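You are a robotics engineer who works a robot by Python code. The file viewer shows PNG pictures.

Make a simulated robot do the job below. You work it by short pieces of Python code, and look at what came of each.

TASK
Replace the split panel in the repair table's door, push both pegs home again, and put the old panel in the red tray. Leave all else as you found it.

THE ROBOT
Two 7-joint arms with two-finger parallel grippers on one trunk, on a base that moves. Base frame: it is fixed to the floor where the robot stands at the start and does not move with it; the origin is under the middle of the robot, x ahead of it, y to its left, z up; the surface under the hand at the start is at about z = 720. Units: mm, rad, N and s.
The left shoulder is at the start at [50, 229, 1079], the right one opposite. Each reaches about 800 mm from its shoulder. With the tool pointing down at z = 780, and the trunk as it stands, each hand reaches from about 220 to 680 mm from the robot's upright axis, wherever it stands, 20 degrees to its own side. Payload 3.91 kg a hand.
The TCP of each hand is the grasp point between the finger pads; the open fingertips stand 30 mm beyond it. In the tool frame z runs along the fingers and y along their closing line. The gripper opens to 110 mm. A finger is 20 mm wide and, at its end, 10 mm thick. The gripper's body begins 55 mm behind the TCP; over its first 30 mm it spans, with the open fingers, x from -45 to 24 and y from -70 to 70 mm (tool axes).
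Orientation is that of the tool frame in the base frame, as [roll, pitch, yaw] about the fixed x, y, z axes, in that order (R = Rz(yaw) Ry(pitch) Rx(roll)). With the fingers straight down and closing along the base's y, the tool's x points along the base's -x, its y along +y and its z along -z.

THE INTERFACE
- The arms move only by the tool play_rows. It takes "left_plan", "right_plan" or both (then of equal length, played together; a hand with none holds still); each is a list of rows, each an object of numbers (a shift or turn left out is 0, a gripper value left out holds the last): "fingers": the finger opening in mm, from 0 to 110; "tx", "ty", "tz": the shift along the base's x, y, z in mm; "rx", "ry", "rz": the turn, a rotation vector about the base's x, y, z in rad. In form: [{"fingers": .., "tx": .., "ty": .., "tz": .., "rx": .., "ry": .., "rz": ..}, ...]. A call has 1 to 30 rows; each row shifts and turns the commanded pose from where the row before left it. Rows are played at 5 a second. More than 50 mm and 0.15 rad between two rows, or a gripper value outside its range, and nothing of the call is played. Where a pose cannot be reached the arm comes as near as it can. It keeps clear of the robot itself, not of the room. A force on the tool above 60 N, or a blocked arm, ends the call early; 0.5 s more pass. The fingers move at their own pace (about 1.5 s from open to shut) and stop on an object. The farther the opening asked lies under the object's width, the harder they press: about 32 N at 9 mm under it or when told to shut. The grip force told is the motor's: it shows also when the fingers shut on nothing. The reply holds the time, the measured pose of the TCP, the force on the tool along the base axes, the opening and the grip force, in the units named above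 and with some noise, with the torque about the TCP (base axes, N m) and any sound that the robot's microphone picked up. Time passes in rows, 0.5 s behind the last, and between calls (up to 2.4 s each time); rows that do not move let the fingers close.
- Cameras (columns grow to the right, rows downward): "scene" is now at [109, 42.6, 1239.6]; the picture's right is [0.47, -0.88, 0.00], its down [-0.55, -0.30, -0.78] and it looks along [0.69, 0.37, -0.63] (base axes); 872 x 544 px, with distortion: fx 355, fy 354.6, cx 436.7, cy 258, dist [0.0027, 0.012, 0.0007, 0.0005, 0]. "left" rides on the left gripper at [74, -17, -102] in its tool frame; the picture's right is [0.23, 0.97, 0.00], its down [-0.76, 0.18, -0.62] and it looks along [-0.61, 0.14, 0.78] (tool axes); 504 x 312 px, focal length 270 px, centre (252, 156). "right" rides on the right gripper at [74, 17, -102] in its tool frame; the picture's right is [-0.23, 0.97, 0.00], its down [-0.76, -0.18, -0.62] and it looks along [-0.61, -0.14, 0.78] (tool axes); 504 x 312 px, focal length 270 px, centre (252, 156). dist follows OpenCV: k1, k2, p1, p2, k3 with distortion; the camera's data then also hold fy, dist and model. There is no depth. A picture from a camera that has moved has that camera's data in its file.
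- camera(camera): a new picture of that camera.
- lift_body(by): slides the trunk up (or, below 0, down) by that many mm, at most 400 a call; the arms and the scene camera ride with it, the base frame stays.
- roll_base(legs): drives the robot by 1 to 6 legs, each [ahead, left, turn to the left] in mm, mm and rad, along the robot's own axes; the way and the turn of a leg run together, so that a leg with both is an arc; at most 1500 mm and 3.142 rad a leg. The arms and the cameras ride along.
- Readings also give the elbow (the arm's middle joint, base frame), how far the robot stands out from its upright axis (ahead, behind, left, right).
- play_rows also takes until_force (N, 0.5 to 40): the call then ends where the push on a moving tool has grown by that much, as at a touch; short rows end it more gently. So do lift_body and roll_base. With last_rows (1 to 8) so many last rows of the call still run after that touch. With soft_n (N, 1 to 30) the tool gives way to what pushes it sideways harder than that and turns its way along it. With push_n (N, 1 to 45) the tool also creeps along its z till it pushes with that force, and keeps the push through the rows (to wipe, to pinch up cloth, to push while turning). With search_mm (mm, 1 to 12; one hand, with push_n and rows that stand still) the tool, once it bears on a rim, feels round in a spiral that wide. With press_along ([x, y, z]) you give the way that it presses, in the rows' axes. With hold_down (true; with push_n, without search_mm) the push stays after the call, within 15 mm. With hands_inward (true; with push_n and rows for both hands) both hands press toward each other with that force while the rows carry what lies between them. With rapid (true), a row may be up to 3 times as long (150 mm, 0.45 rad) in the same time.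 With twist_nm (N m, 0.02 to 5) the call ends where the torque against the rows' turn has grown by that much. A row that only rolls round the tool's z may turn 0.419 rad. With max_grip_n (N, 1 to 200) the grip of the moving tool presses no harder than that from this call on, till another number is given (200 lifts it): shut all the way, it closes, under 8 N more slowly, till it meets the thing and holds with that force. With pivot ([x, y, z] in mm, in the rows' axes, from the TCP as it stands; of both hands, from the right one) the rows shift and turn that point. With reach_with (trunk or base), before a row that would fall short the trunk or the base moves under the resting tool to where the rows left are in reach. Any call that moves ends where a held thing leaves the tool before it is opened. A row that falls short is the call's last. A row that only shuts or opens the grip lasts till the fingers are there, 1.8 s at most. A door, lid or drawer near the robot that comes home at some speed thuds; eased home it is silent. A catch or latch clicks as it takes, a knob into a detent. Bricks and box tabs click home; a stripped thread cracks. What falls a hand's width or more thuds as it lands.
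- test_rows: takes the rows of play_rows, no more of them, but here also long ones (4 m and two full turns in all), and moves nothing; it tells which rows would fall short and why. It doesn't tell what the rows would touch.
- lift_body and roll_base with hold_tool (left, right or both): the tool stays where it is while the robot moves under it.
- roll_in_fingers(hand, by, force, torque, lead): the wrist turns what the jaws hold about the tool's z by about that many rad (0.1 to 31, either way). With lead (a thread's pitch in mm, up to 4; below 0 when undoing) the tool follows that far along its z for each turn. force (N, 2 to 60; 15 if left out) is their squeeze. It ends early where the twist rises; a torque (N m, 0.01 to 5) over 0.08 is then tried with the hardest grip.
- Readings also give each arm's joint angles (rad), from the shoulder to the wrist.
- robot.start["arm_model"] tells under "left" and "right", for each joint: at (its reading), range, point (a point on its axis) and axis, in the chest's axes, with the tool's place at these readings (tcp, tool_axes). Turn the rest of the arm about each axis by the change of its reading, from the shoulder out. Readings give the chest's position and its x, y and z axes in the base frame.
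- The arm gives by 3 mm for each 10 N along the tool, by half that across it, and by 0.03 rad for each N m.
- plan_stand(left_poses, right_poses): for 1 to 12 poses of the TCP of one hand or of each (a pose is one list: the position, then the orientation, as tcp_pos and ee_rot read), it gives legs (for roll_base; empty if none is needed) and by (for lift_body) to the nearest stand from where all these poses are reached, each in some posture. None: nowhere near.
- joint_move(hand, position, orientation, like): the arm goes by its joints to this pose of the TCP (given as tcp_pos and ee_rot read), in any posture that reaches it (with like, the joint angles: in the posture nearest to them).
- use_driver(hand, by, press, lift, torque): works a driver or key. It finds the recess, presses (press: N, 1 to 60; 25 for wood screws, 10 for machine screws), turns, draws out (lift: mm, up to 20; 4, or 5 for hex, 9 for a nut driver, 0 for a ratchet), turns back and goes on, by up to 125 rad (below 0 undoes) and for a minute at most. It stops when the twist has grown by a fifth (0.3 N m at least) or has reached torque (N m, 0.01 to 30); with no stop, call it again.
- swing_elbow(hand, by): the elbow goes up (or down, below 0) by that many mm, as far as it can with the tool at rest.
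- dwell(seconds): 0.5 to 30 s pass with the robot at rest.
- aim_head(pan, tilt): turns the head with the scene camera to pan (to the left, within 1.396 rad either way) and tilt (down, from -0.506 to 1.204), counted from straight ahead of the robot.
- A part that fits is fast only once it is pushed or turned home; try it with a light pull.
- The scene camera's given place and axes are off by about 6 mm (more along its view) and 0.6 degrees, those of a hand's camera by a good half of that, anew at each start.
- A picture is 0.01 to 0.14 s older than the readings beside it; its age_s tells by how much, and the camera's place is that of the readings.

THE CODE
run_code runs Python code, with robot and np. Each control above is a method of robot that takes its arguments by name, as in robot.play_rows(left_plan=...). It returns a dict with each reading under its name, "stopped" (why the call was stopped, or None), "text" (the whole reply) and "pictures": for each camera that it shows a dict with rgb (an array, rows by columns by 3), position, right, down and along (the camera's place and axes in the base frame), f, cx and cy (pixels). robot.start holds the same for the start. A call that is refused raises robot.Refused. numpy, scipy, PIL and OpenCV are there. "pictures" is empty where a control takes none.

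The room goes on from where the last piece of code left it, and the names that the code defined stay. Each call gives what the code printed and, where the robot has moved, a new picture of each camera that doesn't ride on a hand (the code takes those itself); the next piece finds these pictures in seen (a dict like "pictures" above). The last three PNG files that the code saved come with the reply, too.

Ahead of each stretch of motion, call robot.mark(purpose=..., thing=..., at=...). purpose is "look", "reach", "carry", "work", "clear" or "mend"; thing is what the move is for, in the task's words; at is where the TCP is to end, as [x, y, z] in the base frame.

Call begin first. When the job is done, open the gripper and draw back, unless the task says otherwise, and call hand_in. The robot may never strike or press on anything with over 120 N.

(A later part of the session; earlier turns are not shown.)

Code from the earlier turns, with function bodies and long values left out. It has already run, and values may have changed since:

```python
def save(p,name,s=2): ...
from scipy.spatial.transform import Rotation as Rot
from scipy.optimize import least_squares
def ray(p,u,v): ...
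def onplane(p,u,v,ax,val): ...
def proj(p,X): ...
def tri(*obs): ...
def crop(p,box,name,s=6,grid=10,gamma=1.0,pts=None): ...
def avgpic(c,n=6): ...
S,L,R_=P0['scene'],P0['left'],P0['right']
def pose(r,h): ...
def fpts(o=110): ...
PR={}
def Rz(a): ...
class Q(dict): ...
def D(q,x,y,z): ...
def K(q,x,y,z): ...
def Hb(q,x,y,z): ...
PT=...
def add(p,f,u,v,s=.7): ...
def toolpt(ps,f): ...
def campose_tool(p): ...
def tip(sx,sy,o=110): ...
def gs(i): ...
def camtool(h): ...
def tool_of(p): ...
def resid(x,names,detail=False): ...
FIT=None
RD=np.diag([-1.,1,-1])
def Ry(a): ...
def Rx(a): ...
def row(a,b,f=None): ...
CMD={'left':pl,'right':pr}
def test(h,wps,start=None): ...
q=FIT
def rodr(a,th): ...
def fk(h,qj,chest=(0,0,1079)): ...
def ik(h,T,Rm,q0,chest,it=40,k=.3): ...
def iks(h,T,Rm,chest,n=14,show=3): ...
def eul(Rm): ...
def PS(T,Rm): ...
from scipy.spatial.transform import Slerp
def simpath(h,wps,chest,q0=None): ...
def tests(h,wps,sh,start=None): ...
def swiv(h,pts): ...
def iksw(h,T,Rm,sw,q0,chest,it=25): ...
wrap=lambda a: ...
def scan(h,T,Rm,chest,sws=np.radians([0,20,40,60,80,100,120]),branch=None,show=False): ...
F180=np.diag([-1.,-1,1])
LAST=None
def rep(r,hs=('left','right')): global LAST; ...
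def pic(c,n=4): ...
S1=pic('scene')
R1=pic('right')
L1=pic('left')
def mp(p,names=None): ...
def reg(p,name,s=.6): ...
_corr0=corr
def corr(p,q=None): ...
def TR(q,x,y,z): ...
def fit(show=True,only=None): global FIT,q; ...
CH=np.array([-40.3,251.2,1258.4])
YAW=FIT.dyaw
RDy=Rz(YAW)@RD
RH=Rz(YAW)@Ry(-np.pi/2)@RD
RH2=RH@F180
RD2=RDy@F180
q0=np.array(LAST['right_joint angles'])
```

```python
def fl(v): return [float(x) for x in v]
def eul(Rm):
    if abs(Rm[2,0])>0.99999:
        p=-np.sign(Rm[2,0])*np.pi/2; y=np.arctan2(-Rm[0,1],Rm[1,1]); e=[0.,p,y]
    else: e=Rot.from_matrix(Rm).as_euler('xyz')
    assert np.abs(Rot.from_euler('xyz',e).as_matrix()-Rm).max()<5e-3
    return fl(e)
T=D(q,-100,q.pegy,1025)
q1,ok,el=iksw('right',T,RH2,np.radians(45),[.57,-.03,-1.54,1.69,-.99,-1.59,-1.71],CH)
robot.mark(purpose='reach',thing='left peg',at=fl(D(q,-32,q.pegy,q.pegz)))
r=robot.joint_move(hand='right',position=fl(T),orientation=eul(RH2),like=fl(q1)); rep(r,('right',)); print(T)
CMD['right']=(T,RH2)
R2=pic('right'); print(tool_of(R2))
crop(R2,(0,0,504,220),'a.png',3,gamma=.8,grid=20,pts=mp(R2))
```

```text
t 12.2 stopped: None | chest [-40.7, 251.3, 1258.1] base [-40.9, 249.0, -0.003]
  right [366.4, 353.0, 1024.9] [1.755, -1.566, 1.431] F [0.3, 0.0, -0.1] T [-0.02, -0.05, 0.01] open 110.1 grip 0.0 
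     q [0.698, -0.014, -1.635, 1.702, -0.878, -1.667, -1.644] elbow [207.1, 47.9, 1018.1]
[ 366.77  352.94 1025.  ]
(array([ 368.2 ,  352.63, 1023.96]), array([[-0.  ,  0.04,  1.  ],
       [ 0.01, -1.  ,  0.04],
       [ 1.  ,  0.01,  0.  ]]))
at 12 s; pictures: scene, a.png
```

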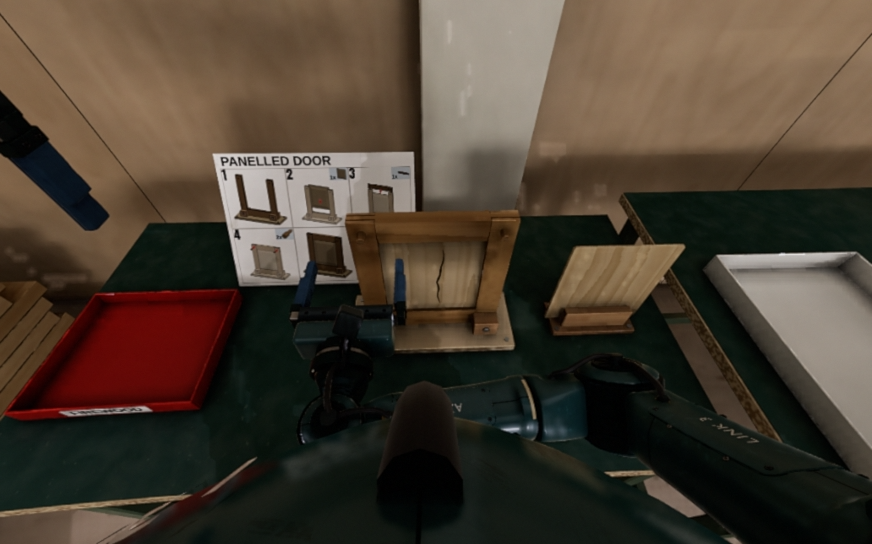

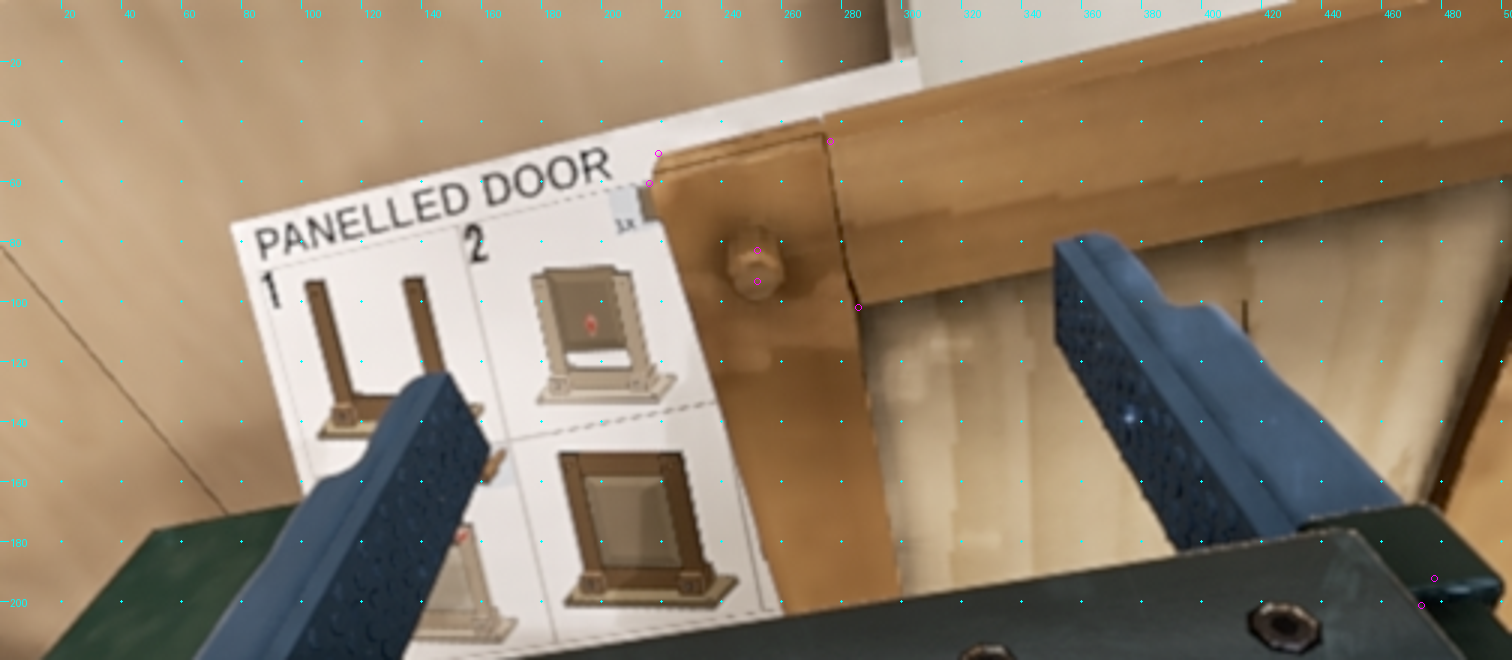

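```python
def est(r,h):
    t,Rm=pose(r,h); ch=CH.copy()
    if abs(r['chest position'][2]-ch[2])>1.5: ch[2]=r['chest position'][2]; print('   (trunk moved)',ch)
    tf,Rf,_,_=fk(h,np.array(r[h+'_joint angles']),(0,0,0)); Rc=Rz(.0012)
    return t,Rc@tf+ch,Rm,Rc@Rf
t,tf,Rm,Rf=est(r,'right'); print(t,tf,Rot.from_matrix(Rm@RH2.T).as_rotvec()*1000,Rot.from_matrix(Rf@RH2.T).as_rotvec()*1000,Rot.from_matrix(tool_of(R2)[1]@RH2.T).as_rotvec()*1000)
def hpic(h,r,n=4):
    p=pic(h,n); t,tf,Rm,Rf=est(r,h); tc,_=tool_of(p); m=(t+2*tf+tc)/4; p['position']=p['position']+m-tc; p['tcp']=m
    print('   read',t,'fk',tf,'cam',tc,'cmd',CMD[h][0]); return p
R2=hpic('right',r)
def circ(f,rad,n=16): return [f(rad*np.cos(a),rad*np.sin(a)) for a in np.linspace(0,2*np.pi,n,endpoint=False)]
def pp(p,X): return proj(corr(p),X)-.5
X=circ(lambda a,b:D(q,-q.pegl+1.5,q.pegy+a,q.pegz+b),7)+circ(lambda a,b:D(q,0,q.pegy+a,q.pegz+b),7)
crop(R2,(200,25,310,115),'a.png',12,gamma=.8,pts=list(mp(R2))+list(pp(R2,X)))
crop(R2,(200,25,310,115),'b.png',12,gamma=.8)
```

```text
[ 366.4  353.  1024.9] [ 367.48  354.83 1025.97] [-4.75  0.67  2.27] [-2.89  0.16  5.13] [-5.56 -0.76  1.54]
   read [ 366.4  353.  1024.9] fk [ 367.48  354.83 1025.97] cam [ 368.2   352.63 1023.96] cmd [ 366.77  352.94 1025.  ]
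at 12 s; pictures: a.png, b.png
```

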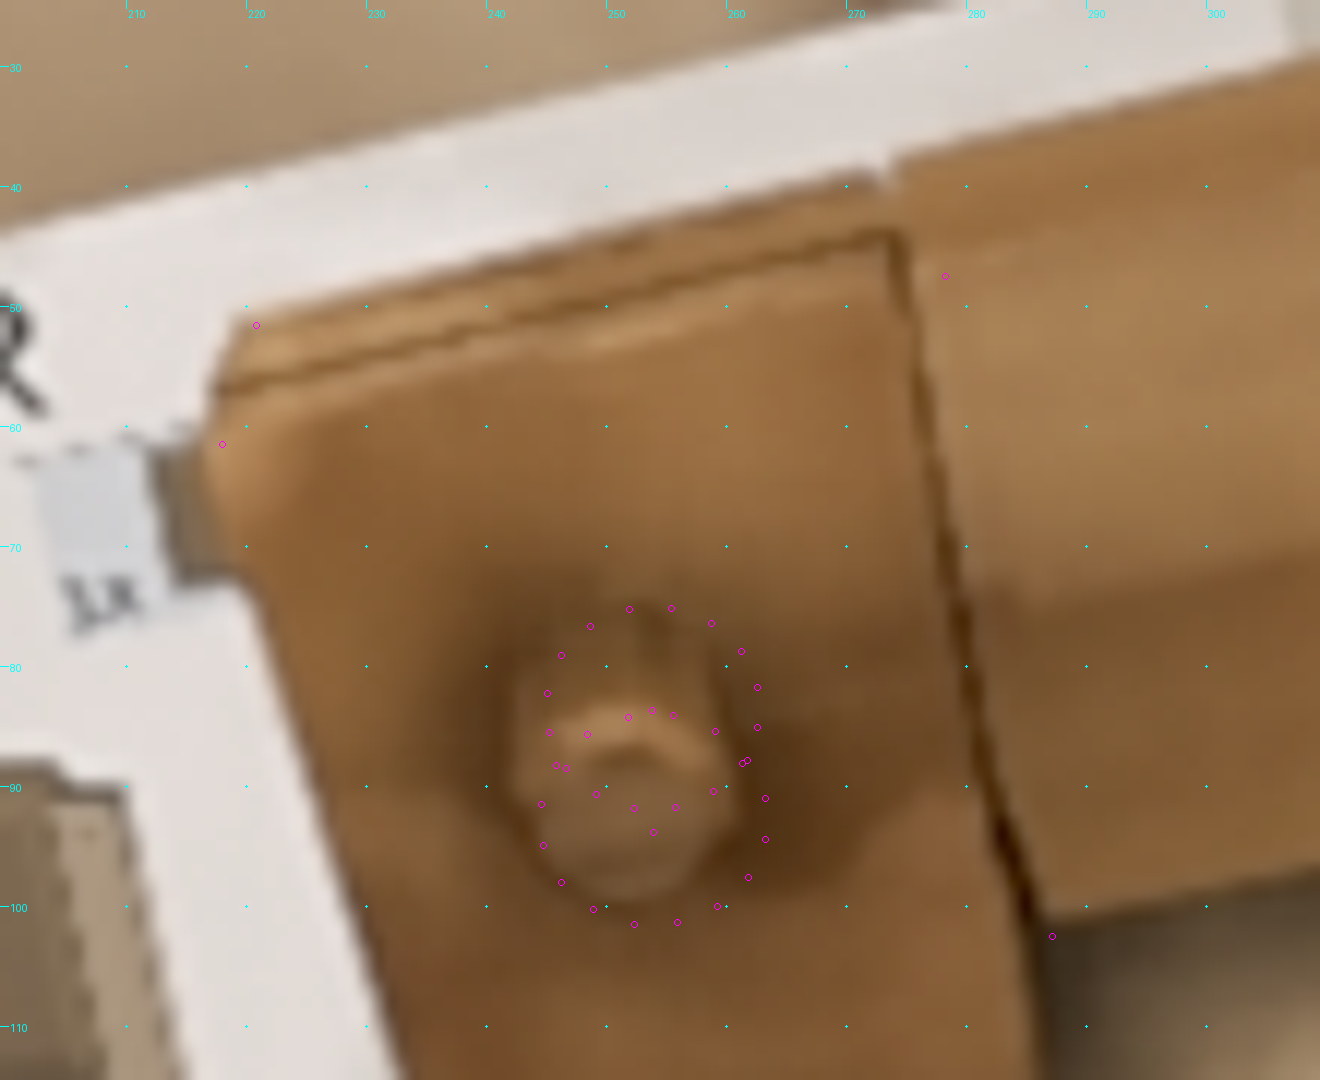

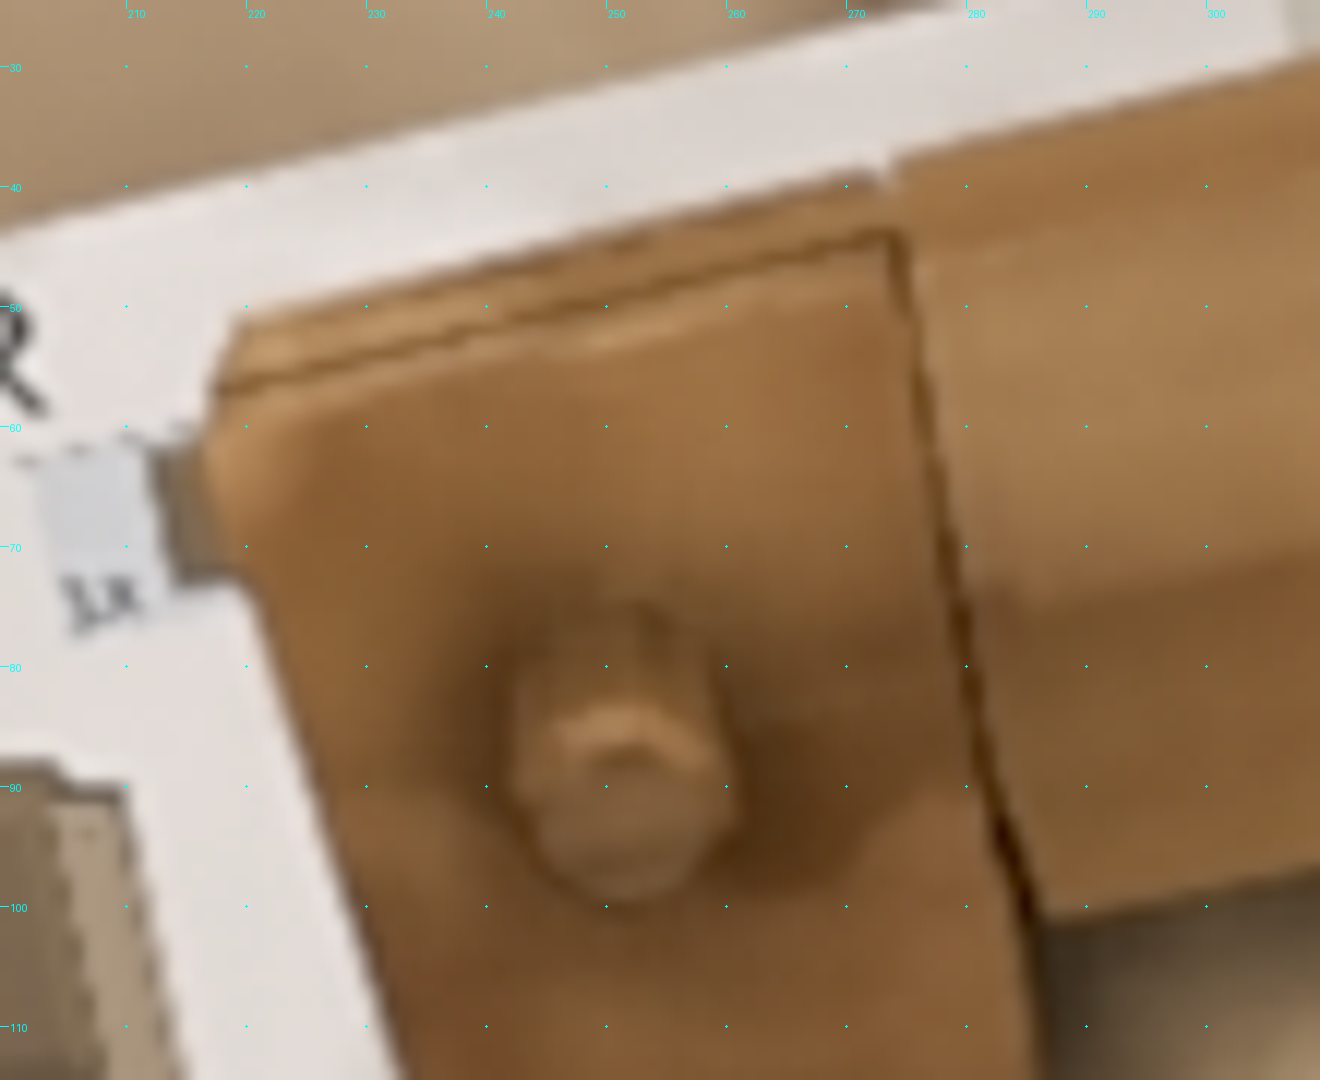

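```python
def hpic(h,r,n=4):
    p=pic(h,n); t,_=pose(r,h); tc,_=tool_of(p); m=(t+tc)/2; p['position']=p['position']+m-tc; p['tcp']=m
    print('   read',t,'cam',tc,'cmd',CMD[h][0]); return p
R2=hpic('right',r); reg(R2,'R2',.5)
for k,u,v,s in [('pegL',251.8,92.3,.5),('topFL',216,60.5,.7),('topBL',219.2,50.8,.7),('topIL',274.8,47.3,.7),('inTL',285.3,101.3,.7)]: add(R2,k,u,v,s)
fit(only=['dx','dy','dyaw','H','pegy','pegz','pegl','Wi','W','T','zr','hx','hy','hz'])
N=Rz(YAW)@[1,0,0]; U=Rz(YAW)@[0,1,0]; Z=np.array([0,0,1.])
def plan(h,wps,v=40,w=.12,blend=40,f0=None,ease=True):
    """wps: (pos,R or None,fingers or None). corners rounded, speed eased; returns rows, end pose"""
    a=CMD[h]; Ps=[a[0]];Rs=[a[1]];Fs=[FING[h]]
    for wp in wps:
        wp=tuple(wp)+(None,)*(3-len(wp)); Ps.append(np.array(wp[0],float)); Rs.append(Rs[-1] if wp[1] is None else wp[1]); Fs.append(Fs[-1] if wp[2] is None else wp[2])
    Ps=np.array(Ps); n=len(Ps)-1
    vs=np.broadcast_to(v,n); bl=np.broadcast_to(blend,max(n-1,1))
    dur=np.array([max(np.linalg.norm(Ps[i+1]-Ps[i])/vs[i],Rot.from_matrix(Rs[i+1]@Rs[i].T).magnitude()/w,abs(Fs[i+1]-Fs[i])/15,1e-3) for i in range(n)])
    ts=np.r_[0,np.cumsum(dur)]; sl=Slerp(ts,Rot.from_matrix(Rs))
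    lin=lambda t:np.array([np.interp(t,ts,Ps[:,k]) for k in range(3)])
    def pos(t):
        for i in range(1,n):
            l0=np.linalg.norm(Ps[i]-Ps[i-1])+1e-6;l1=np.linalg.norm(Ps[i+1]-Ps[i])+1e-6
            t0=ts[i]-dur[i-1]*min(.5,bl[i-1]/l0); t1=ts[i]+dur[i]*min(.5,bl[i-1]/l1)
            if t0<t<t1:
                s=np.interp(t,[t0,ts[i],t1],[0,.5,1]); return (1-s)**2*lin(t0)+2*s*(1-s)*Ps[i]+s*s*lin(t1)
        return lin(t)
    m=int(np.ceil(ts[-1]+(1.5 if ease else 0))); wt=np.ones(m)
    if ease and m>=2:
        wt[0]=wt[-1]=.45
        if m>=4: wt[1]=wt[-2]=.8
    tt=np.minimum(np.cumsum(wt)/wt.sum()*ts[-1],ts[-1]); rows=[]
    for t in tt:
        b=(pos(t),sl(t).as_matrix()); rows.append(row(a,b,np.interp(t,ts,Fs) if np.ptp(Fs)>0 else None)); a=b
    return rows,(Ps[-1],Rs[-1]),Fs[-1]
FING={'left':110,'right':110}
def go(h,wps,v=40,w=.12,blend=40,then=(),check=False,ease=True,**kw):
    rows,end,f=plan(h,wps,v,w,blend,ease=ease); rows+=list(then)
    if check:
        t=robot.test_rows(**{h+'_plan':rows})['text']
        if 'every row' not in t: raise Exception(t)
    r=robot.play_rows(**{h+'_plan':rows},**kw)
    FING[h]=([f]+[x['fingers'] for x in then if 'fingers' in x])[-1]
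    CMD[h]=end if not (r['stopped'] or 'soft_n' in kw or 'push_n' in kw) else (pose(r,h)[0],end[1])
    rep(r,(h,)); print('     aim',end[0],'rows',len(rows),'roterr',(Rot.from_matrix(pose(r,h)[1]@end[1].T).as_rotvec()*1000).round()); return r
def Dinv(X): return Rz(-q.dyaw)@(np.array(X,float)-[q.dx,q.dy,0])
GL=D(q,-32,q.pegy+.3,1015.6); print(GL)
r=go('right',[(GL-22*N,None,45),(GL,None,28)],v=[14,9],blend=10,then=[{'fingers':0},{},{}],check=True)
R3=hpic('right',r); crop(R3,(150,20,350,200),'a.png',6,gamma=.8,pts=mp(R3))
```

```text
read [ 366.4  353.  1024.9] cam [ 368.2   352.63 1023.96] cmd [ 366.77  352.94 1025.  ]
  big right holeR 463.5 70 [-1.24  3.42]
cost 48.848606438066895 369
dx 471.58±0.57; dy 245.19±0.28; dyaw 0.042032±0.0013; W 134.56±0.24; Wi 89.254±0.29; H 1037.6±0.59; T 23.073±0.47; zr 992.75±0.75; pegy 112.22±0.27; pegz 1014.9±0.65; pegl 18.273±0.47; hx 305.82±1.1; hy -60.856±0.82; hz 744.31±2.4
[ 434.88  356.27 1015.6 ]
t 15.8 stopped: None | chest [-41.0, 251.5, 1258.1] base [-41.0, 249.0, -0.003]
  right [435.2, 357.9, 1014.6] [0.721, -1.567, 2.463] F [-2.3, 2.0, 2.4] T [0.03, -0.05, 0.08] open 11.6 grip 31.7 
     q [0.759, -0.024, -1.557, 1.513, -0.815, -1.494, -1.559] elbow [220.5, 49.5, 1034.5]
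  + left_mean force [-0.07, 0.2, -0.07]
  + right_mean force [-0.44, 0.99, 0.2]
  + right joints allow a turn about the tool's z of [2.618, -2.269]
     aim [ 434.88  356.27 1015.6 ] rows 12 roterr [-2. -3.  0.]
   read [ 435.2  357.9 1014.6] cam [ 435.35  355.22 1015.66] cmd [ 434.88  356.27 1015.6 ]
at 16 s; pictures: scene, a.png
```

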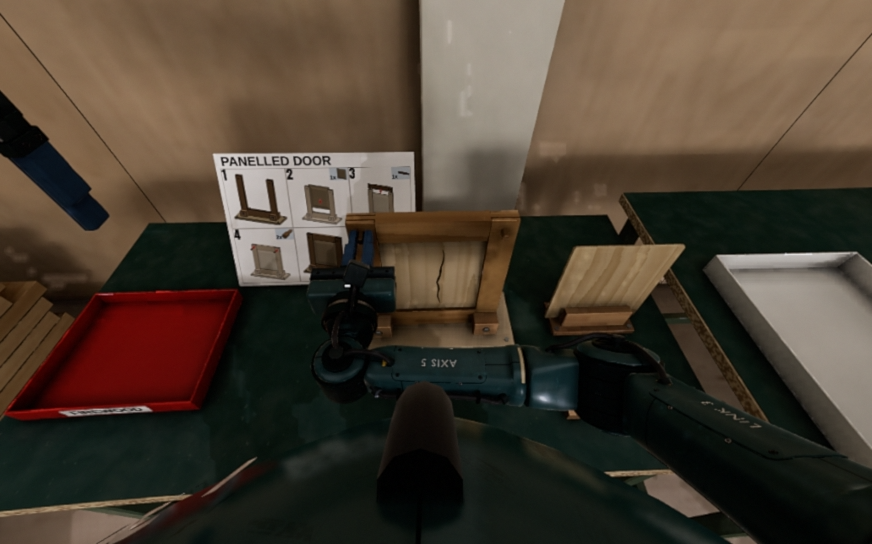

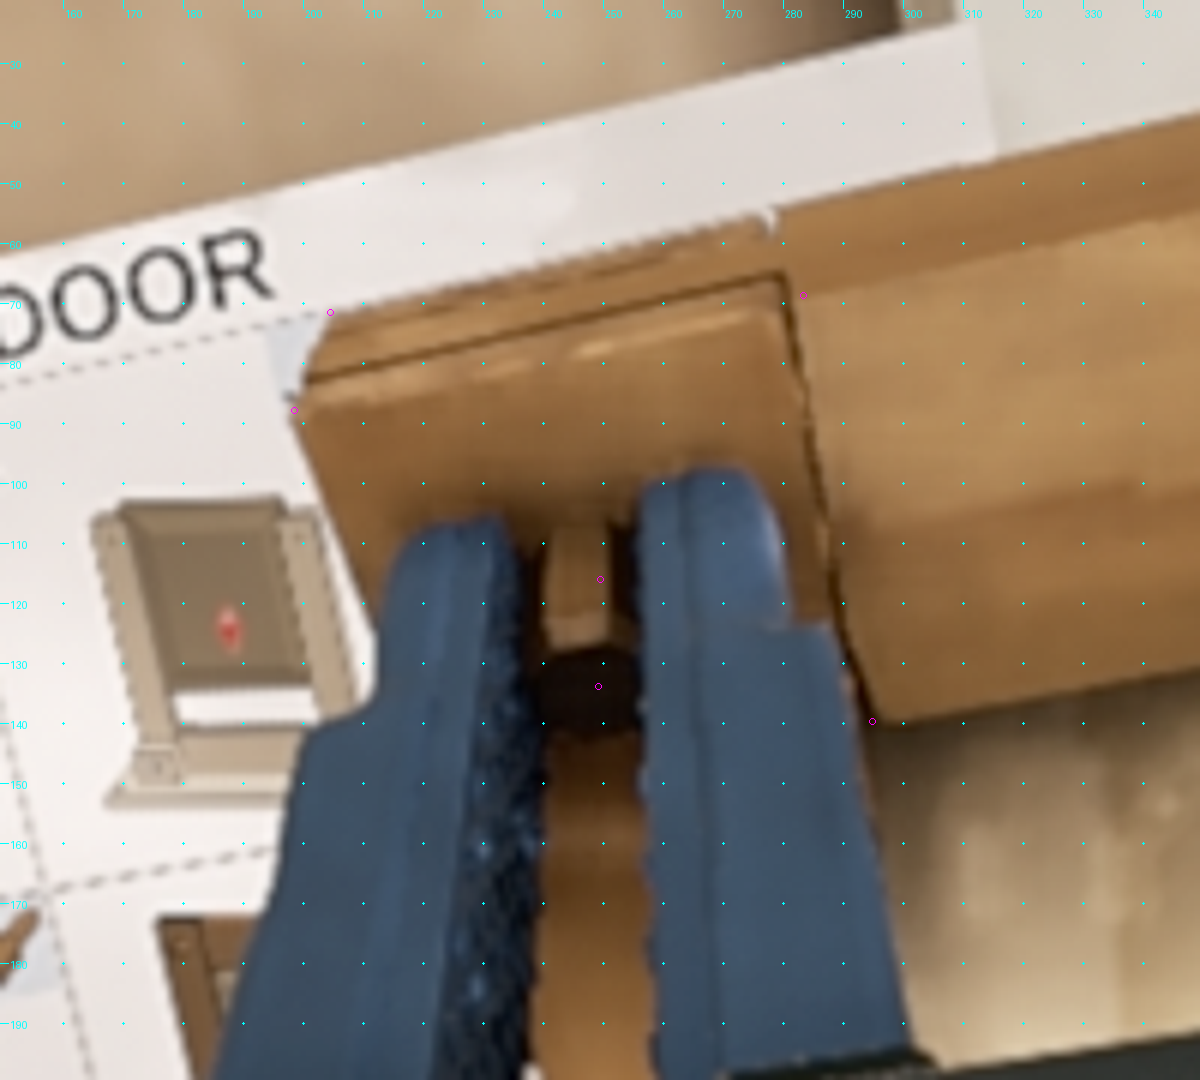

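```python
robot.mark(purpose='work',thing='left peg',at=fl(GL-45*N))
r=go('right',[(GL-14*N,),(GL-45*N,)],v=[4,8])
R4=hpic('right',r); crop(R4,(190,35,310,160),'a.png',9,gamma=.8,pts=mp(R4))
```

```text
t 17.9 stopped: None | chest [-40.8, 251.3, 1258.1] base [-41.0, 249.0, -0.003]
  right [389.9, 354.8, 1014.6] [1.212, -1.568, 1.967] F [0.0, -0.3, 0.9] T [-0.01, 0.0, 0.03] open 11.6 grip 32.1 
     q [0.7, -0.014, -1.604, 1.623, -0.873, -1.597, -1.602] elbow [205.7, 46.6, 1021.0]
  + right joints allow a turn about the tool's z of [2.793, -2.269]
     aim [ 389.92  354.37 1015.6 ] rows 9 roterr [-3. -1. -5.]
   read [ 389.9  354.8 1014.6] cam [ 391.93  353.21 1014.16] cmd [ 389.92  354.37 1015.6 ]
at 18 s; pictures: scene, a.png
```

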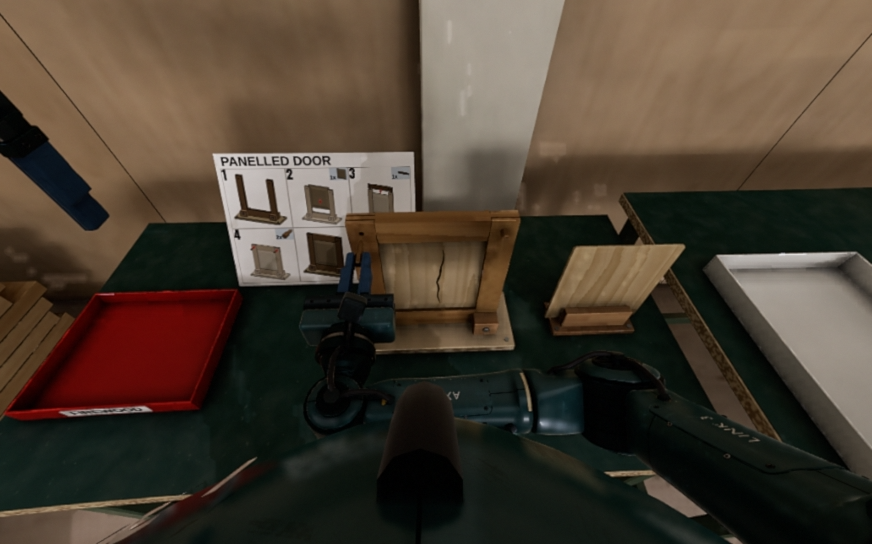

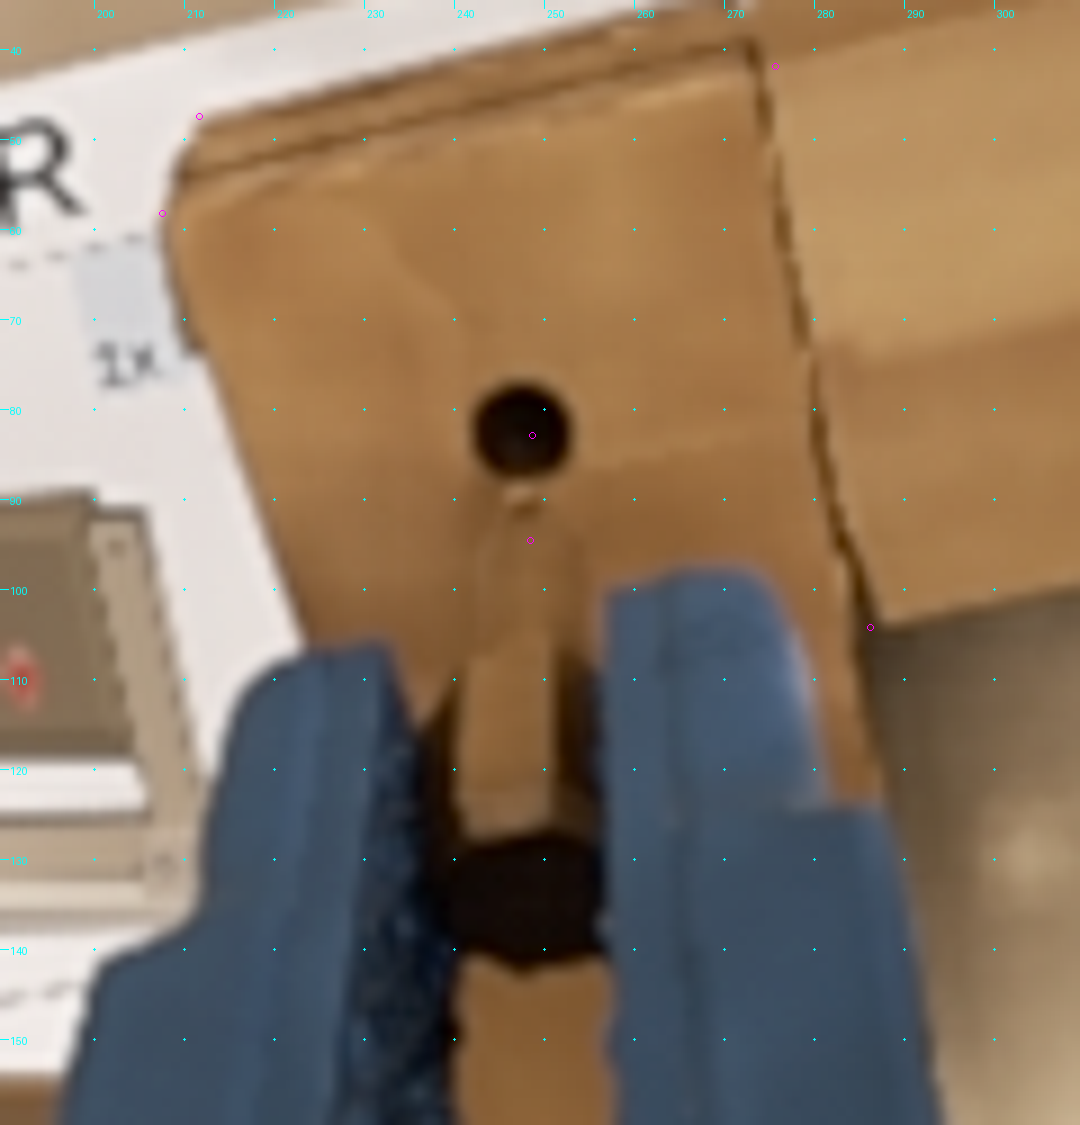

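```python
def tpic(p):
    # corrected hand camera in the tool frame
    c,Rc=camtool(p['cam']); o=dict(p); o.pop('name',None); o['position']=c; o['right'],o['down'],o['along']=Rc.T; return _corr0(o,FIT)
TRC=tpic(R4)
print('hole in tool',onplane(TRC,248,82.8,2,77)); print('tip top',[onplane(TRC,247.5,88.8,0,x) for x in (1.5,2.5)])
reg(R4,'R4',.5)
for k,u,v,s in [('holeL',247.5,82.3,.3),('topFL',207.3,58.5,.7),('topBL',211.7,48,.7),('inTL',286.8,104.3,.7)]: add(R4,k,u,v,s)
H1=PT['hole1'](q)
robot.mark(purpose='carry',thing='left peg',at=fl(H1+34*Z))
r=go('right',[(H1+[8,25,125],RD2),(H1+75*Z,)],v=[40,16],blend=40,check=True)
R5=hpic('right',r); crop(R5,(130,10,370,160),'a.png',6,gamma=.8,pts=mp(R5))
```

```text
hole in tool [ 0.75 -1.08 77.  ]
tip top [array([ 1.5 , -1.07, 65.55]), array([ 2.5 , -0.79, 63.27])]
t 22.6 stopped: None | chest [-40.7, 251.3, 1258.9] base [-41.0, 249.0, -0.003]
  right [303.5, -37.7, 819.2] [-3.138, -0.002, 0.042] F [-0.5, 0.4, -0.4] T [0.02, 0.03, -0.02] open 11.6 grip 31.5 
     q [0.524, 1.038, -1.136, 1.88, 0.941, -1.253, -2.356] elbow [99.7, -234.6, 1111.1]
  + right joints allow a turn about the tool's z of [6.283, -0.698]
     aim [304.8  -38.54 819.31] rows 19 roterr [ 4. -2. -0.]
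   read [303.5 -37.7 819.2] cam [303.85 -39.34 819.53] cmd [304.8  -38.54 819.31]
at 23 s; pictures: scene, a.png
```

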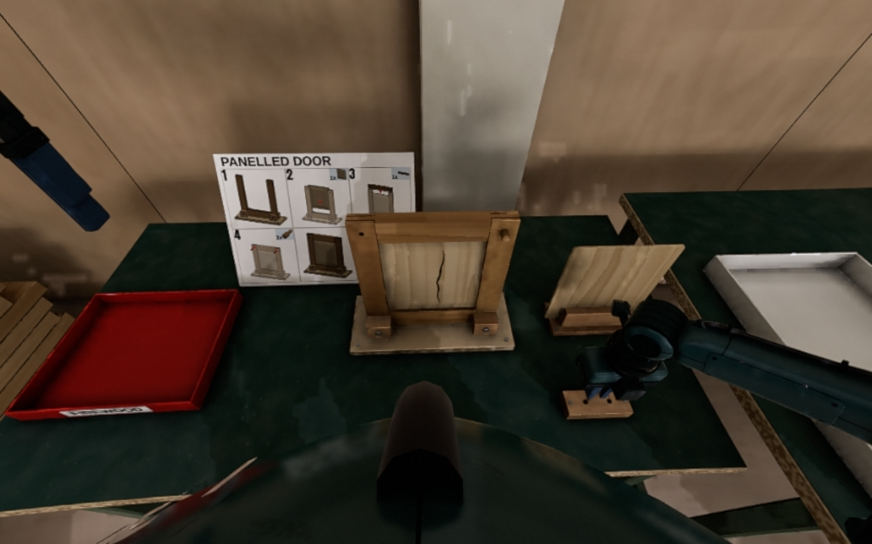

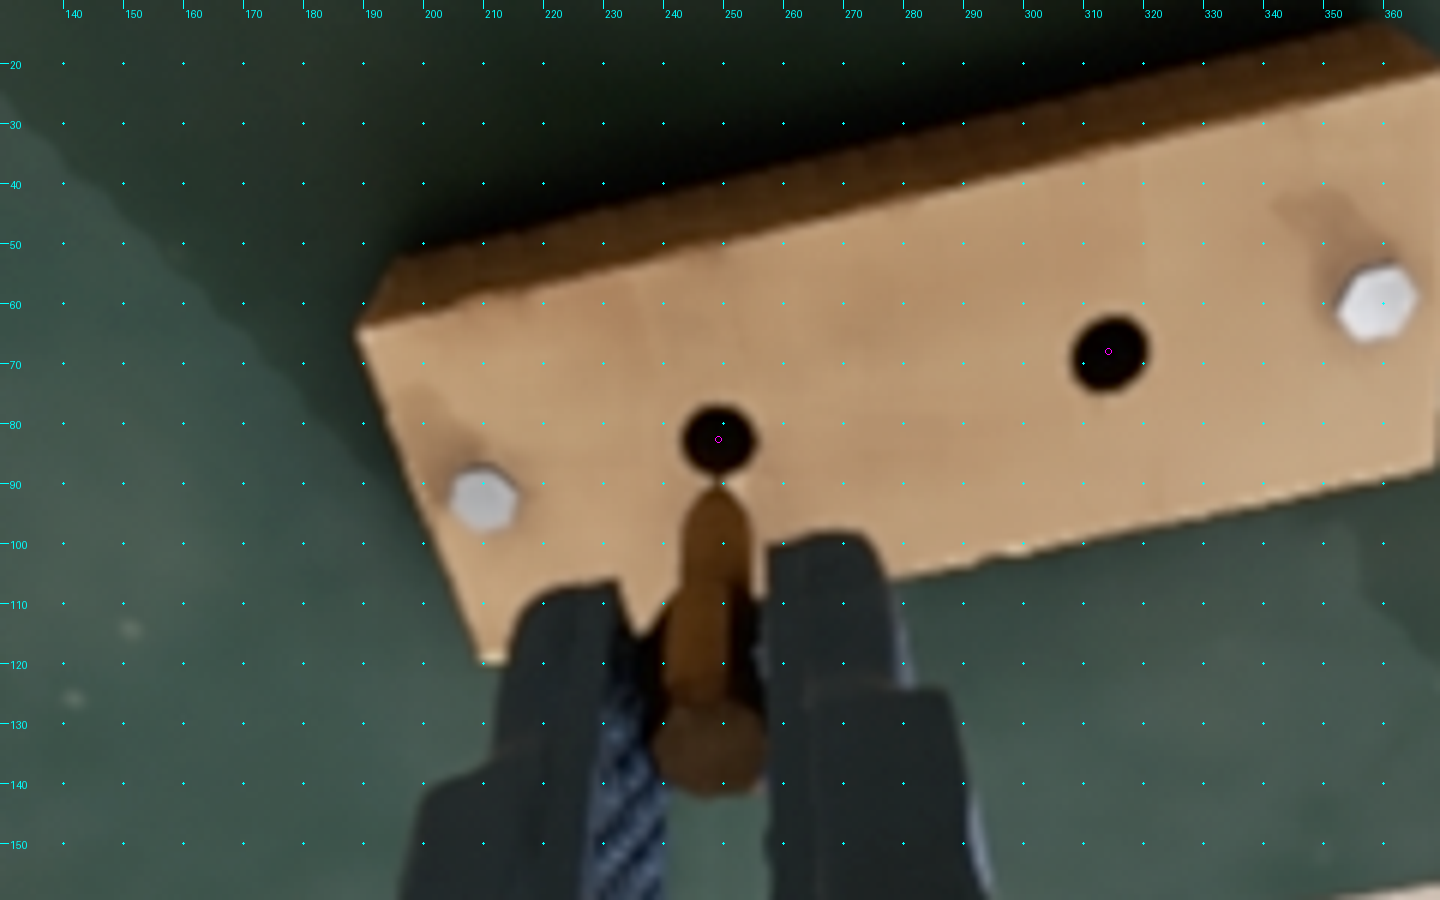

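```python
reg(R5,'R5',.5); add(R5,'hole1',249.3,82.6,.3); add(R5,'hole2',314.5,68.4,.3)
print('hole in tool',onplane(TRC,249.8,83.1,2,75))
r=go('right',[(H1+[.7,0,62],),(H1+[.7,0,31.5],)],v=5,until_force=5,ease=False)
R6=hpic('right',r); crop(R6,(130,10,370,160),'a.png',6,gamma=.8,pts=mp(R6))
```

```text
hole in tool [ 1.08  0.31 75.  ]
t 24.9 stopped: stopped in row 9 (right hand): the force on the tool changed by as much as was asked; the commanded pose now lies on the row's line, as far along as the tool got | chest [-40.9, 251.4, 1258.8] base [-40.9, 249.0, -0.003]
  right [305.5, -38.1, 786.4] [-3.138, -0.003, 0.042] F [-0.1, -1.2, 0.7] T [0.0, -0.03, -0.03] open 11.6 grip 32.3 
     q [0.496, 0.984, -1.161, 1.785, 0.901, -1.19, -2.375] elbow [105.5, -228.5, 1098.8]
  + right joints allow a turn about the tool's z of [6.283, -0.698]
  + stopped in row 9 (right hand) the force on the tool changed by as much as was asked; the commanded pose now lies on the row's line, as far along as the tool got
     aim [305.5  -38.54 775.81] rows 9 roterr [ 4. -3. -0.]
   read [305.5 -38.1 786.4] cam [304.95 -38.54 786.15] cmd [305.5 -38.1 786.4]
at 25 s; pictures: scene, a.png
```

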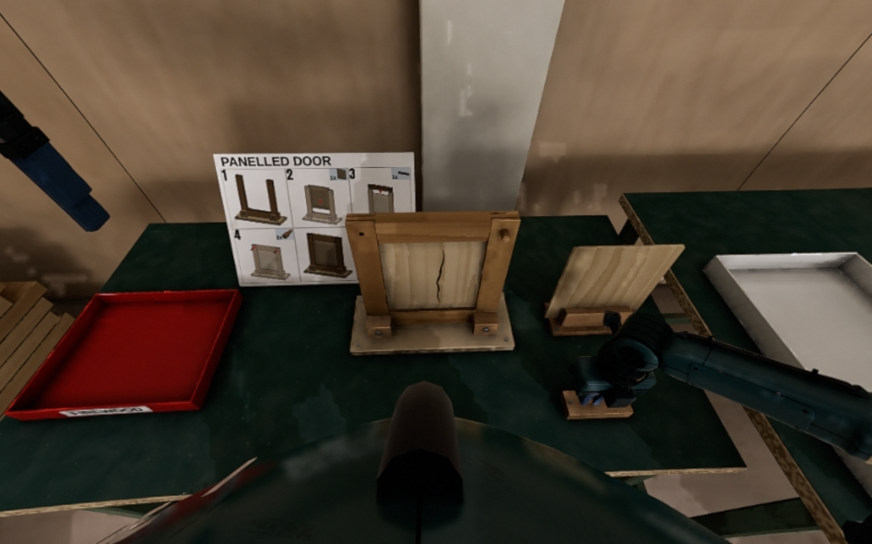

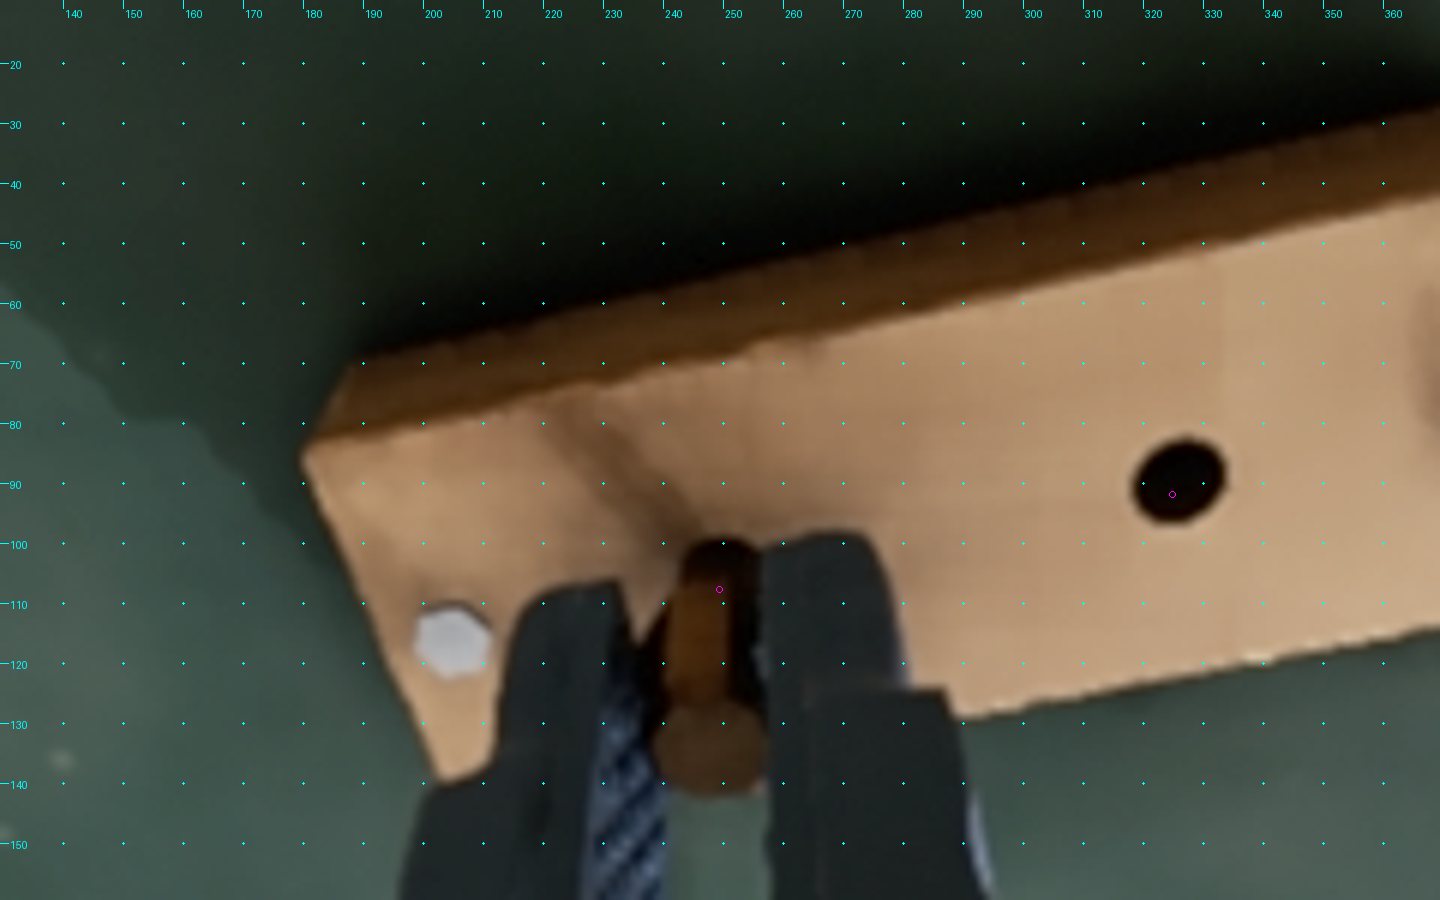

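```python
B1=np.array([305.5,-38.54,786.3]); CMD['right']=(B1.copy(),RD2)
reg(R6,'R6',.5); add(R6,'hole2',326,89.4,.3)
fit(only=['dx','dy','dyaw','H','pegy','pegz','hx','hy','hz','hd','hyaw'])
GR=D(q,-32,-q.pegy+.3,1015.6); print(GR)
robot.mark(purpose='clear',thing='left peg',at=fl(B1+35*Z))
r=robot.play_rows(right_plan=[{'fingers':17},{'fingers':28}]); FING['right']=28
Rb1=hpic('right',r); crop(Rb1,(190,60,310,160),'b.png',8,gamma=.7)
robot.mark(purpose='reach',thing='right peg',at=fl(GR))
r=go('right',[(B1+45*Z,),(GR-40*N,RH2),(GR,)],v=[22,40,12],blend=20,then=[{'fingers':0},{},{}],check=True)
R7=hpic('right',r); crop(R7,(150,20,350,200),'a.png',6,gamma=.8,pts=mp(R7))
```

```text
big scene panTLb 613 278.7 [-1.61  0.3 ]
  big right holeR 463.5 70 [-1.32  3.93]
cost 54.21861725655085 392
dx 471.68±0.52; dy 245.26±0.23; dyaw 0.042123±0.0013; H 1037.4±0.5; pegy 112.49±0.23; pegz 1015.3±0.51; hx 306.09±0.41; hy -61.219±0.33; hyaw 0.040084±0.0061; hd 22.446±0.17; hz 743.35±0.91
[ 444.43  131.82 1015.6 ]
   read [304.5 -38.5 786.2] cam [305.12 -39.6  786.28] cmd [305.5  -38.54 786.3 ]
t 31.4 stopped: None | chest [-40.7, 251.3, 1258.9] base [-40.9, 249.0, -0.003]
  right [444.5, 131.7, 1015.7] [0.298, -1.568, 2.885] F [-0.3, 0.0, 0.3] T [0.02, 0.02, -0.01] open 11.9 grip 32.0 
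     q [0.426, 0.63, -1.147, 2.007, -0.923, -1.117, -1.593] elbow [121.3, -144.6, 1027.2]
  + left_mean force [-0.43, 0.0, 0.06]
  + right_mean force [-0.1, 0.05, 0.27]
  + right joints allow a turn about the tool's z of [3.491, -2.269]
     aim [ 444.43  131.82 1015.6 ] rows 23 roterr [-1. -3. -1.]
   read [ 444.5  131.7 1015.7] cam [ 444.96  132.05 1015.69] cmd [ 444.43  131.82 1015.6 ]
at 31 s; pictures: scene, b.png, a.png
```

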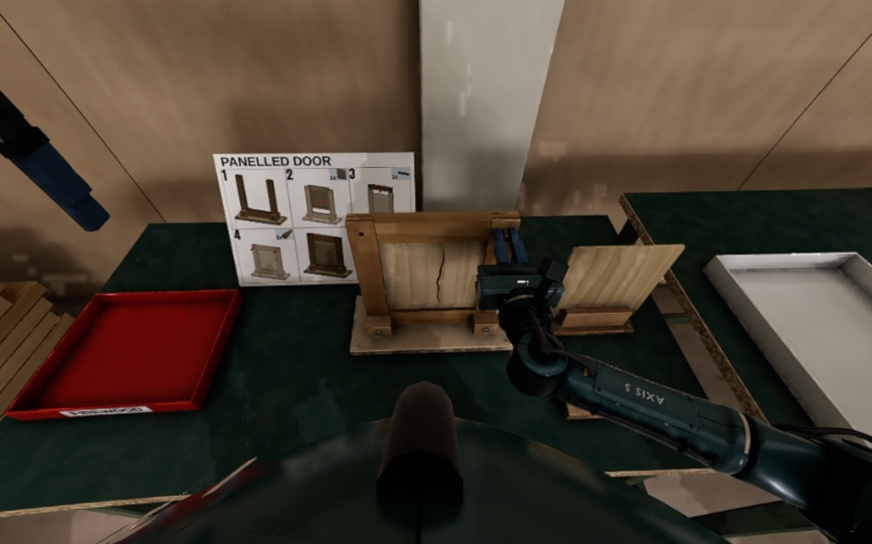

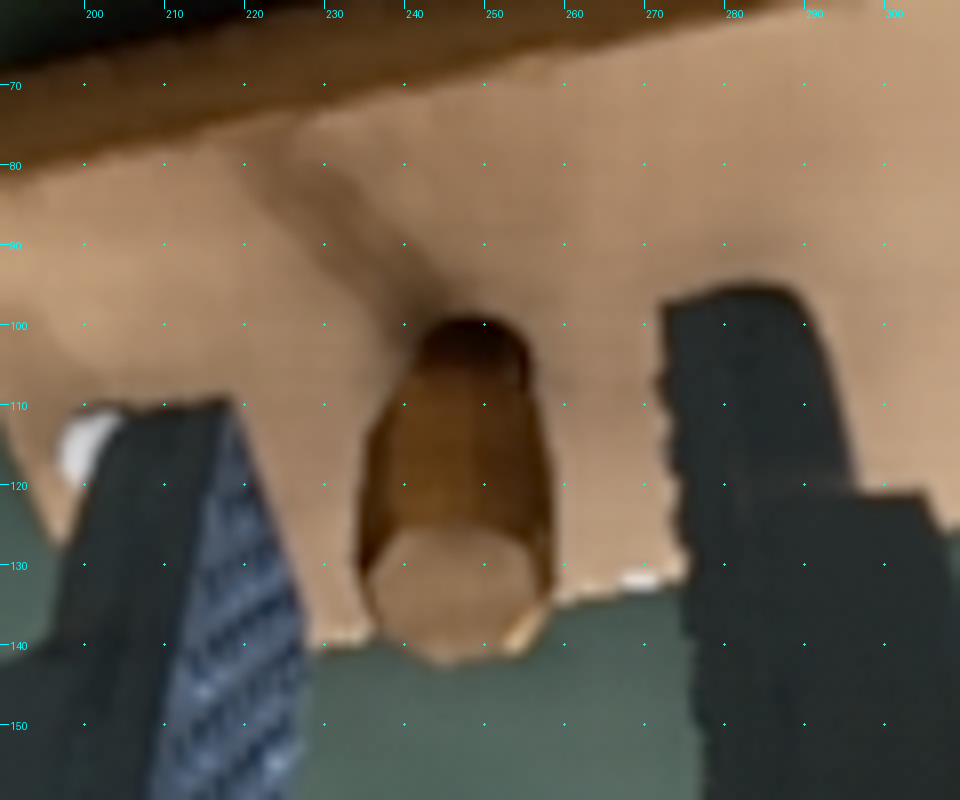

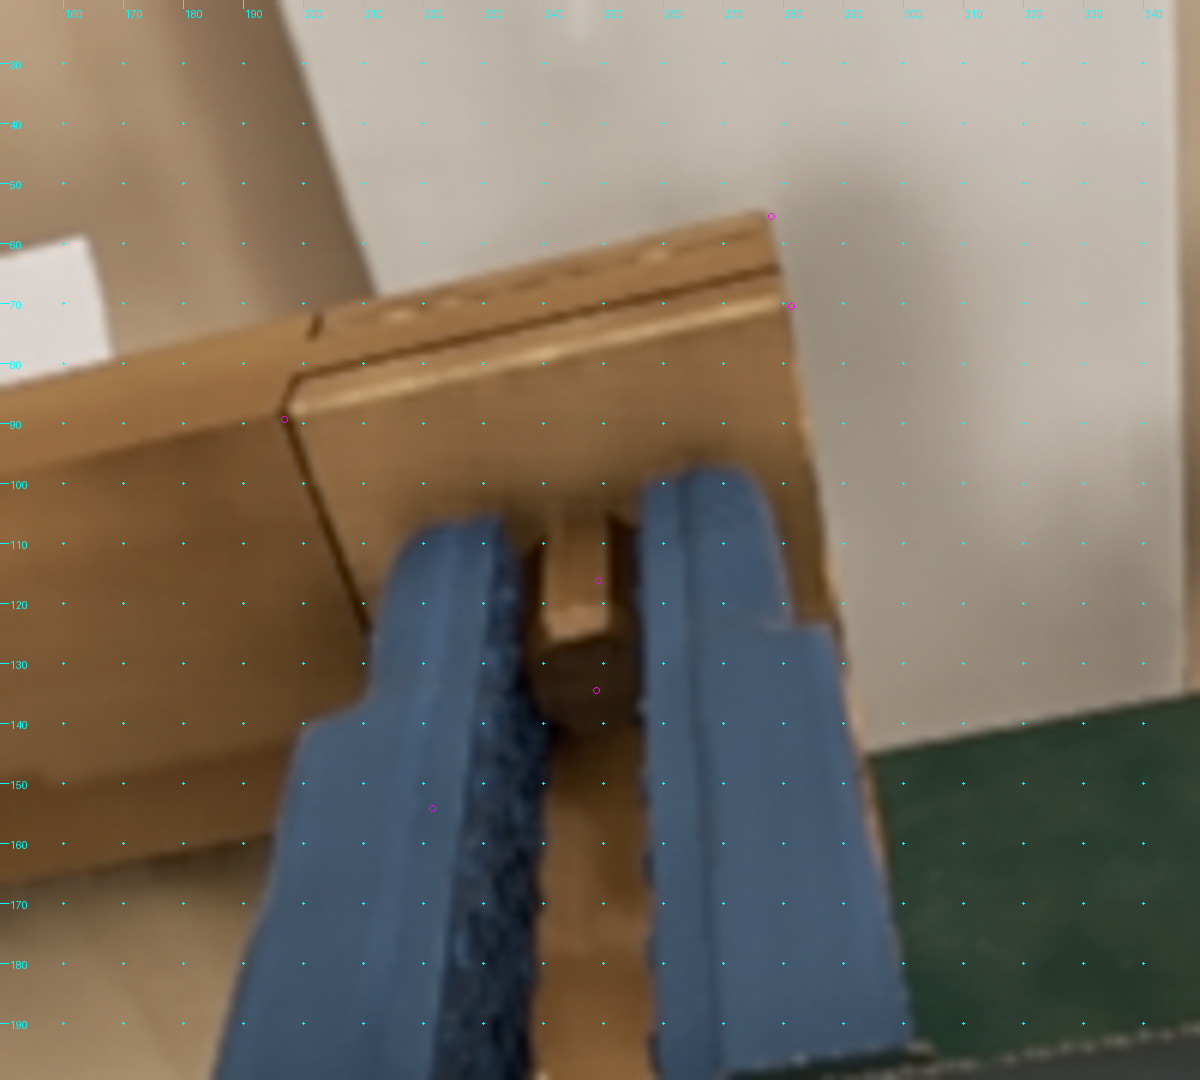

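```python
robot.mark(purpose='work',thing='right peg',at=fl(GR-45*N))
r=go('right',[(GR-14*N,),(GR-45*N,)],v=[4,8])
R8=hpic('right',r); crop(R8,(190,35,310,160),'a.png',8,gamma=.8,pts=mp(R8))
assert r['stopped'] is None and r['right_opening']>9
B2=B1-2*q.hd*U
robot.mark(purpose='carry',thing='right peg',at=fl(B2))
r=go('right',[(B2+[8,15,85],RD2),(B2+33*Z,)],v=[40,16],blend=30,check=True)
R9=hpic('right',r); crop(R9,(130,10,370,160),'b.png',6,gamma=.8,pts=mp(R9))
```

```text
t 33.5 stopped: None | chest [-40.9, 251.3, 1258.9] base [-41.0, 249.0, -0.003]
  right [399.3, 131.1, 1015.3] [0.346, -1.568, 2.839] F [0.0, 0.0, 0.1] T [0.01, 0.05, 0.02] open 11.9 grip 31.7 
     q [0.337, 0.67, -1.178, 2.124, -1.0, -1.189, -1.609] elbow [101.3, -156.9, 1021.9]
  + right joints allow a turn about the tool's z of [4.014, -2.269]
     aim [ 399.47  129.93 1015.6 ] rows 9 roterr [-1. -3.  1.]
   read [ 399.3  131.1 1015.3] cam [ 399.36  130.81 1015.05] cmd [ 399.47  129.93 1015.6 ]
t 37.8 stopped: None | chest [-40.7, 251.3, 1258.9] base [-40.9, 249.0, -0.003]
  right [304.7, -83.7, 818.5] [-3.139, -0.005, 0.044] F [0.0, 0.0, 0.0] T [-0.03, -0.05, -0.01] open 11.9 grip 32.3 
     q [0.496, 1.126, -1.103, 1.84, 1.004, -1.18, -2.468] elbow [87.5, -250.3, 1130.3]
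  + right joints allow a turn about the tool's z of [6.283, -0.524]
     aim [307.39 -83.39 819.3 ] rows 19 roterr [ 3. -5.  2.]
   read [304.7 -83.7 818.5] cam [306.54 -82.78 818.27] cmd [307.39 -83.39 819.3 ]
at 38 s; pictures: scene, a.png, b.png
```

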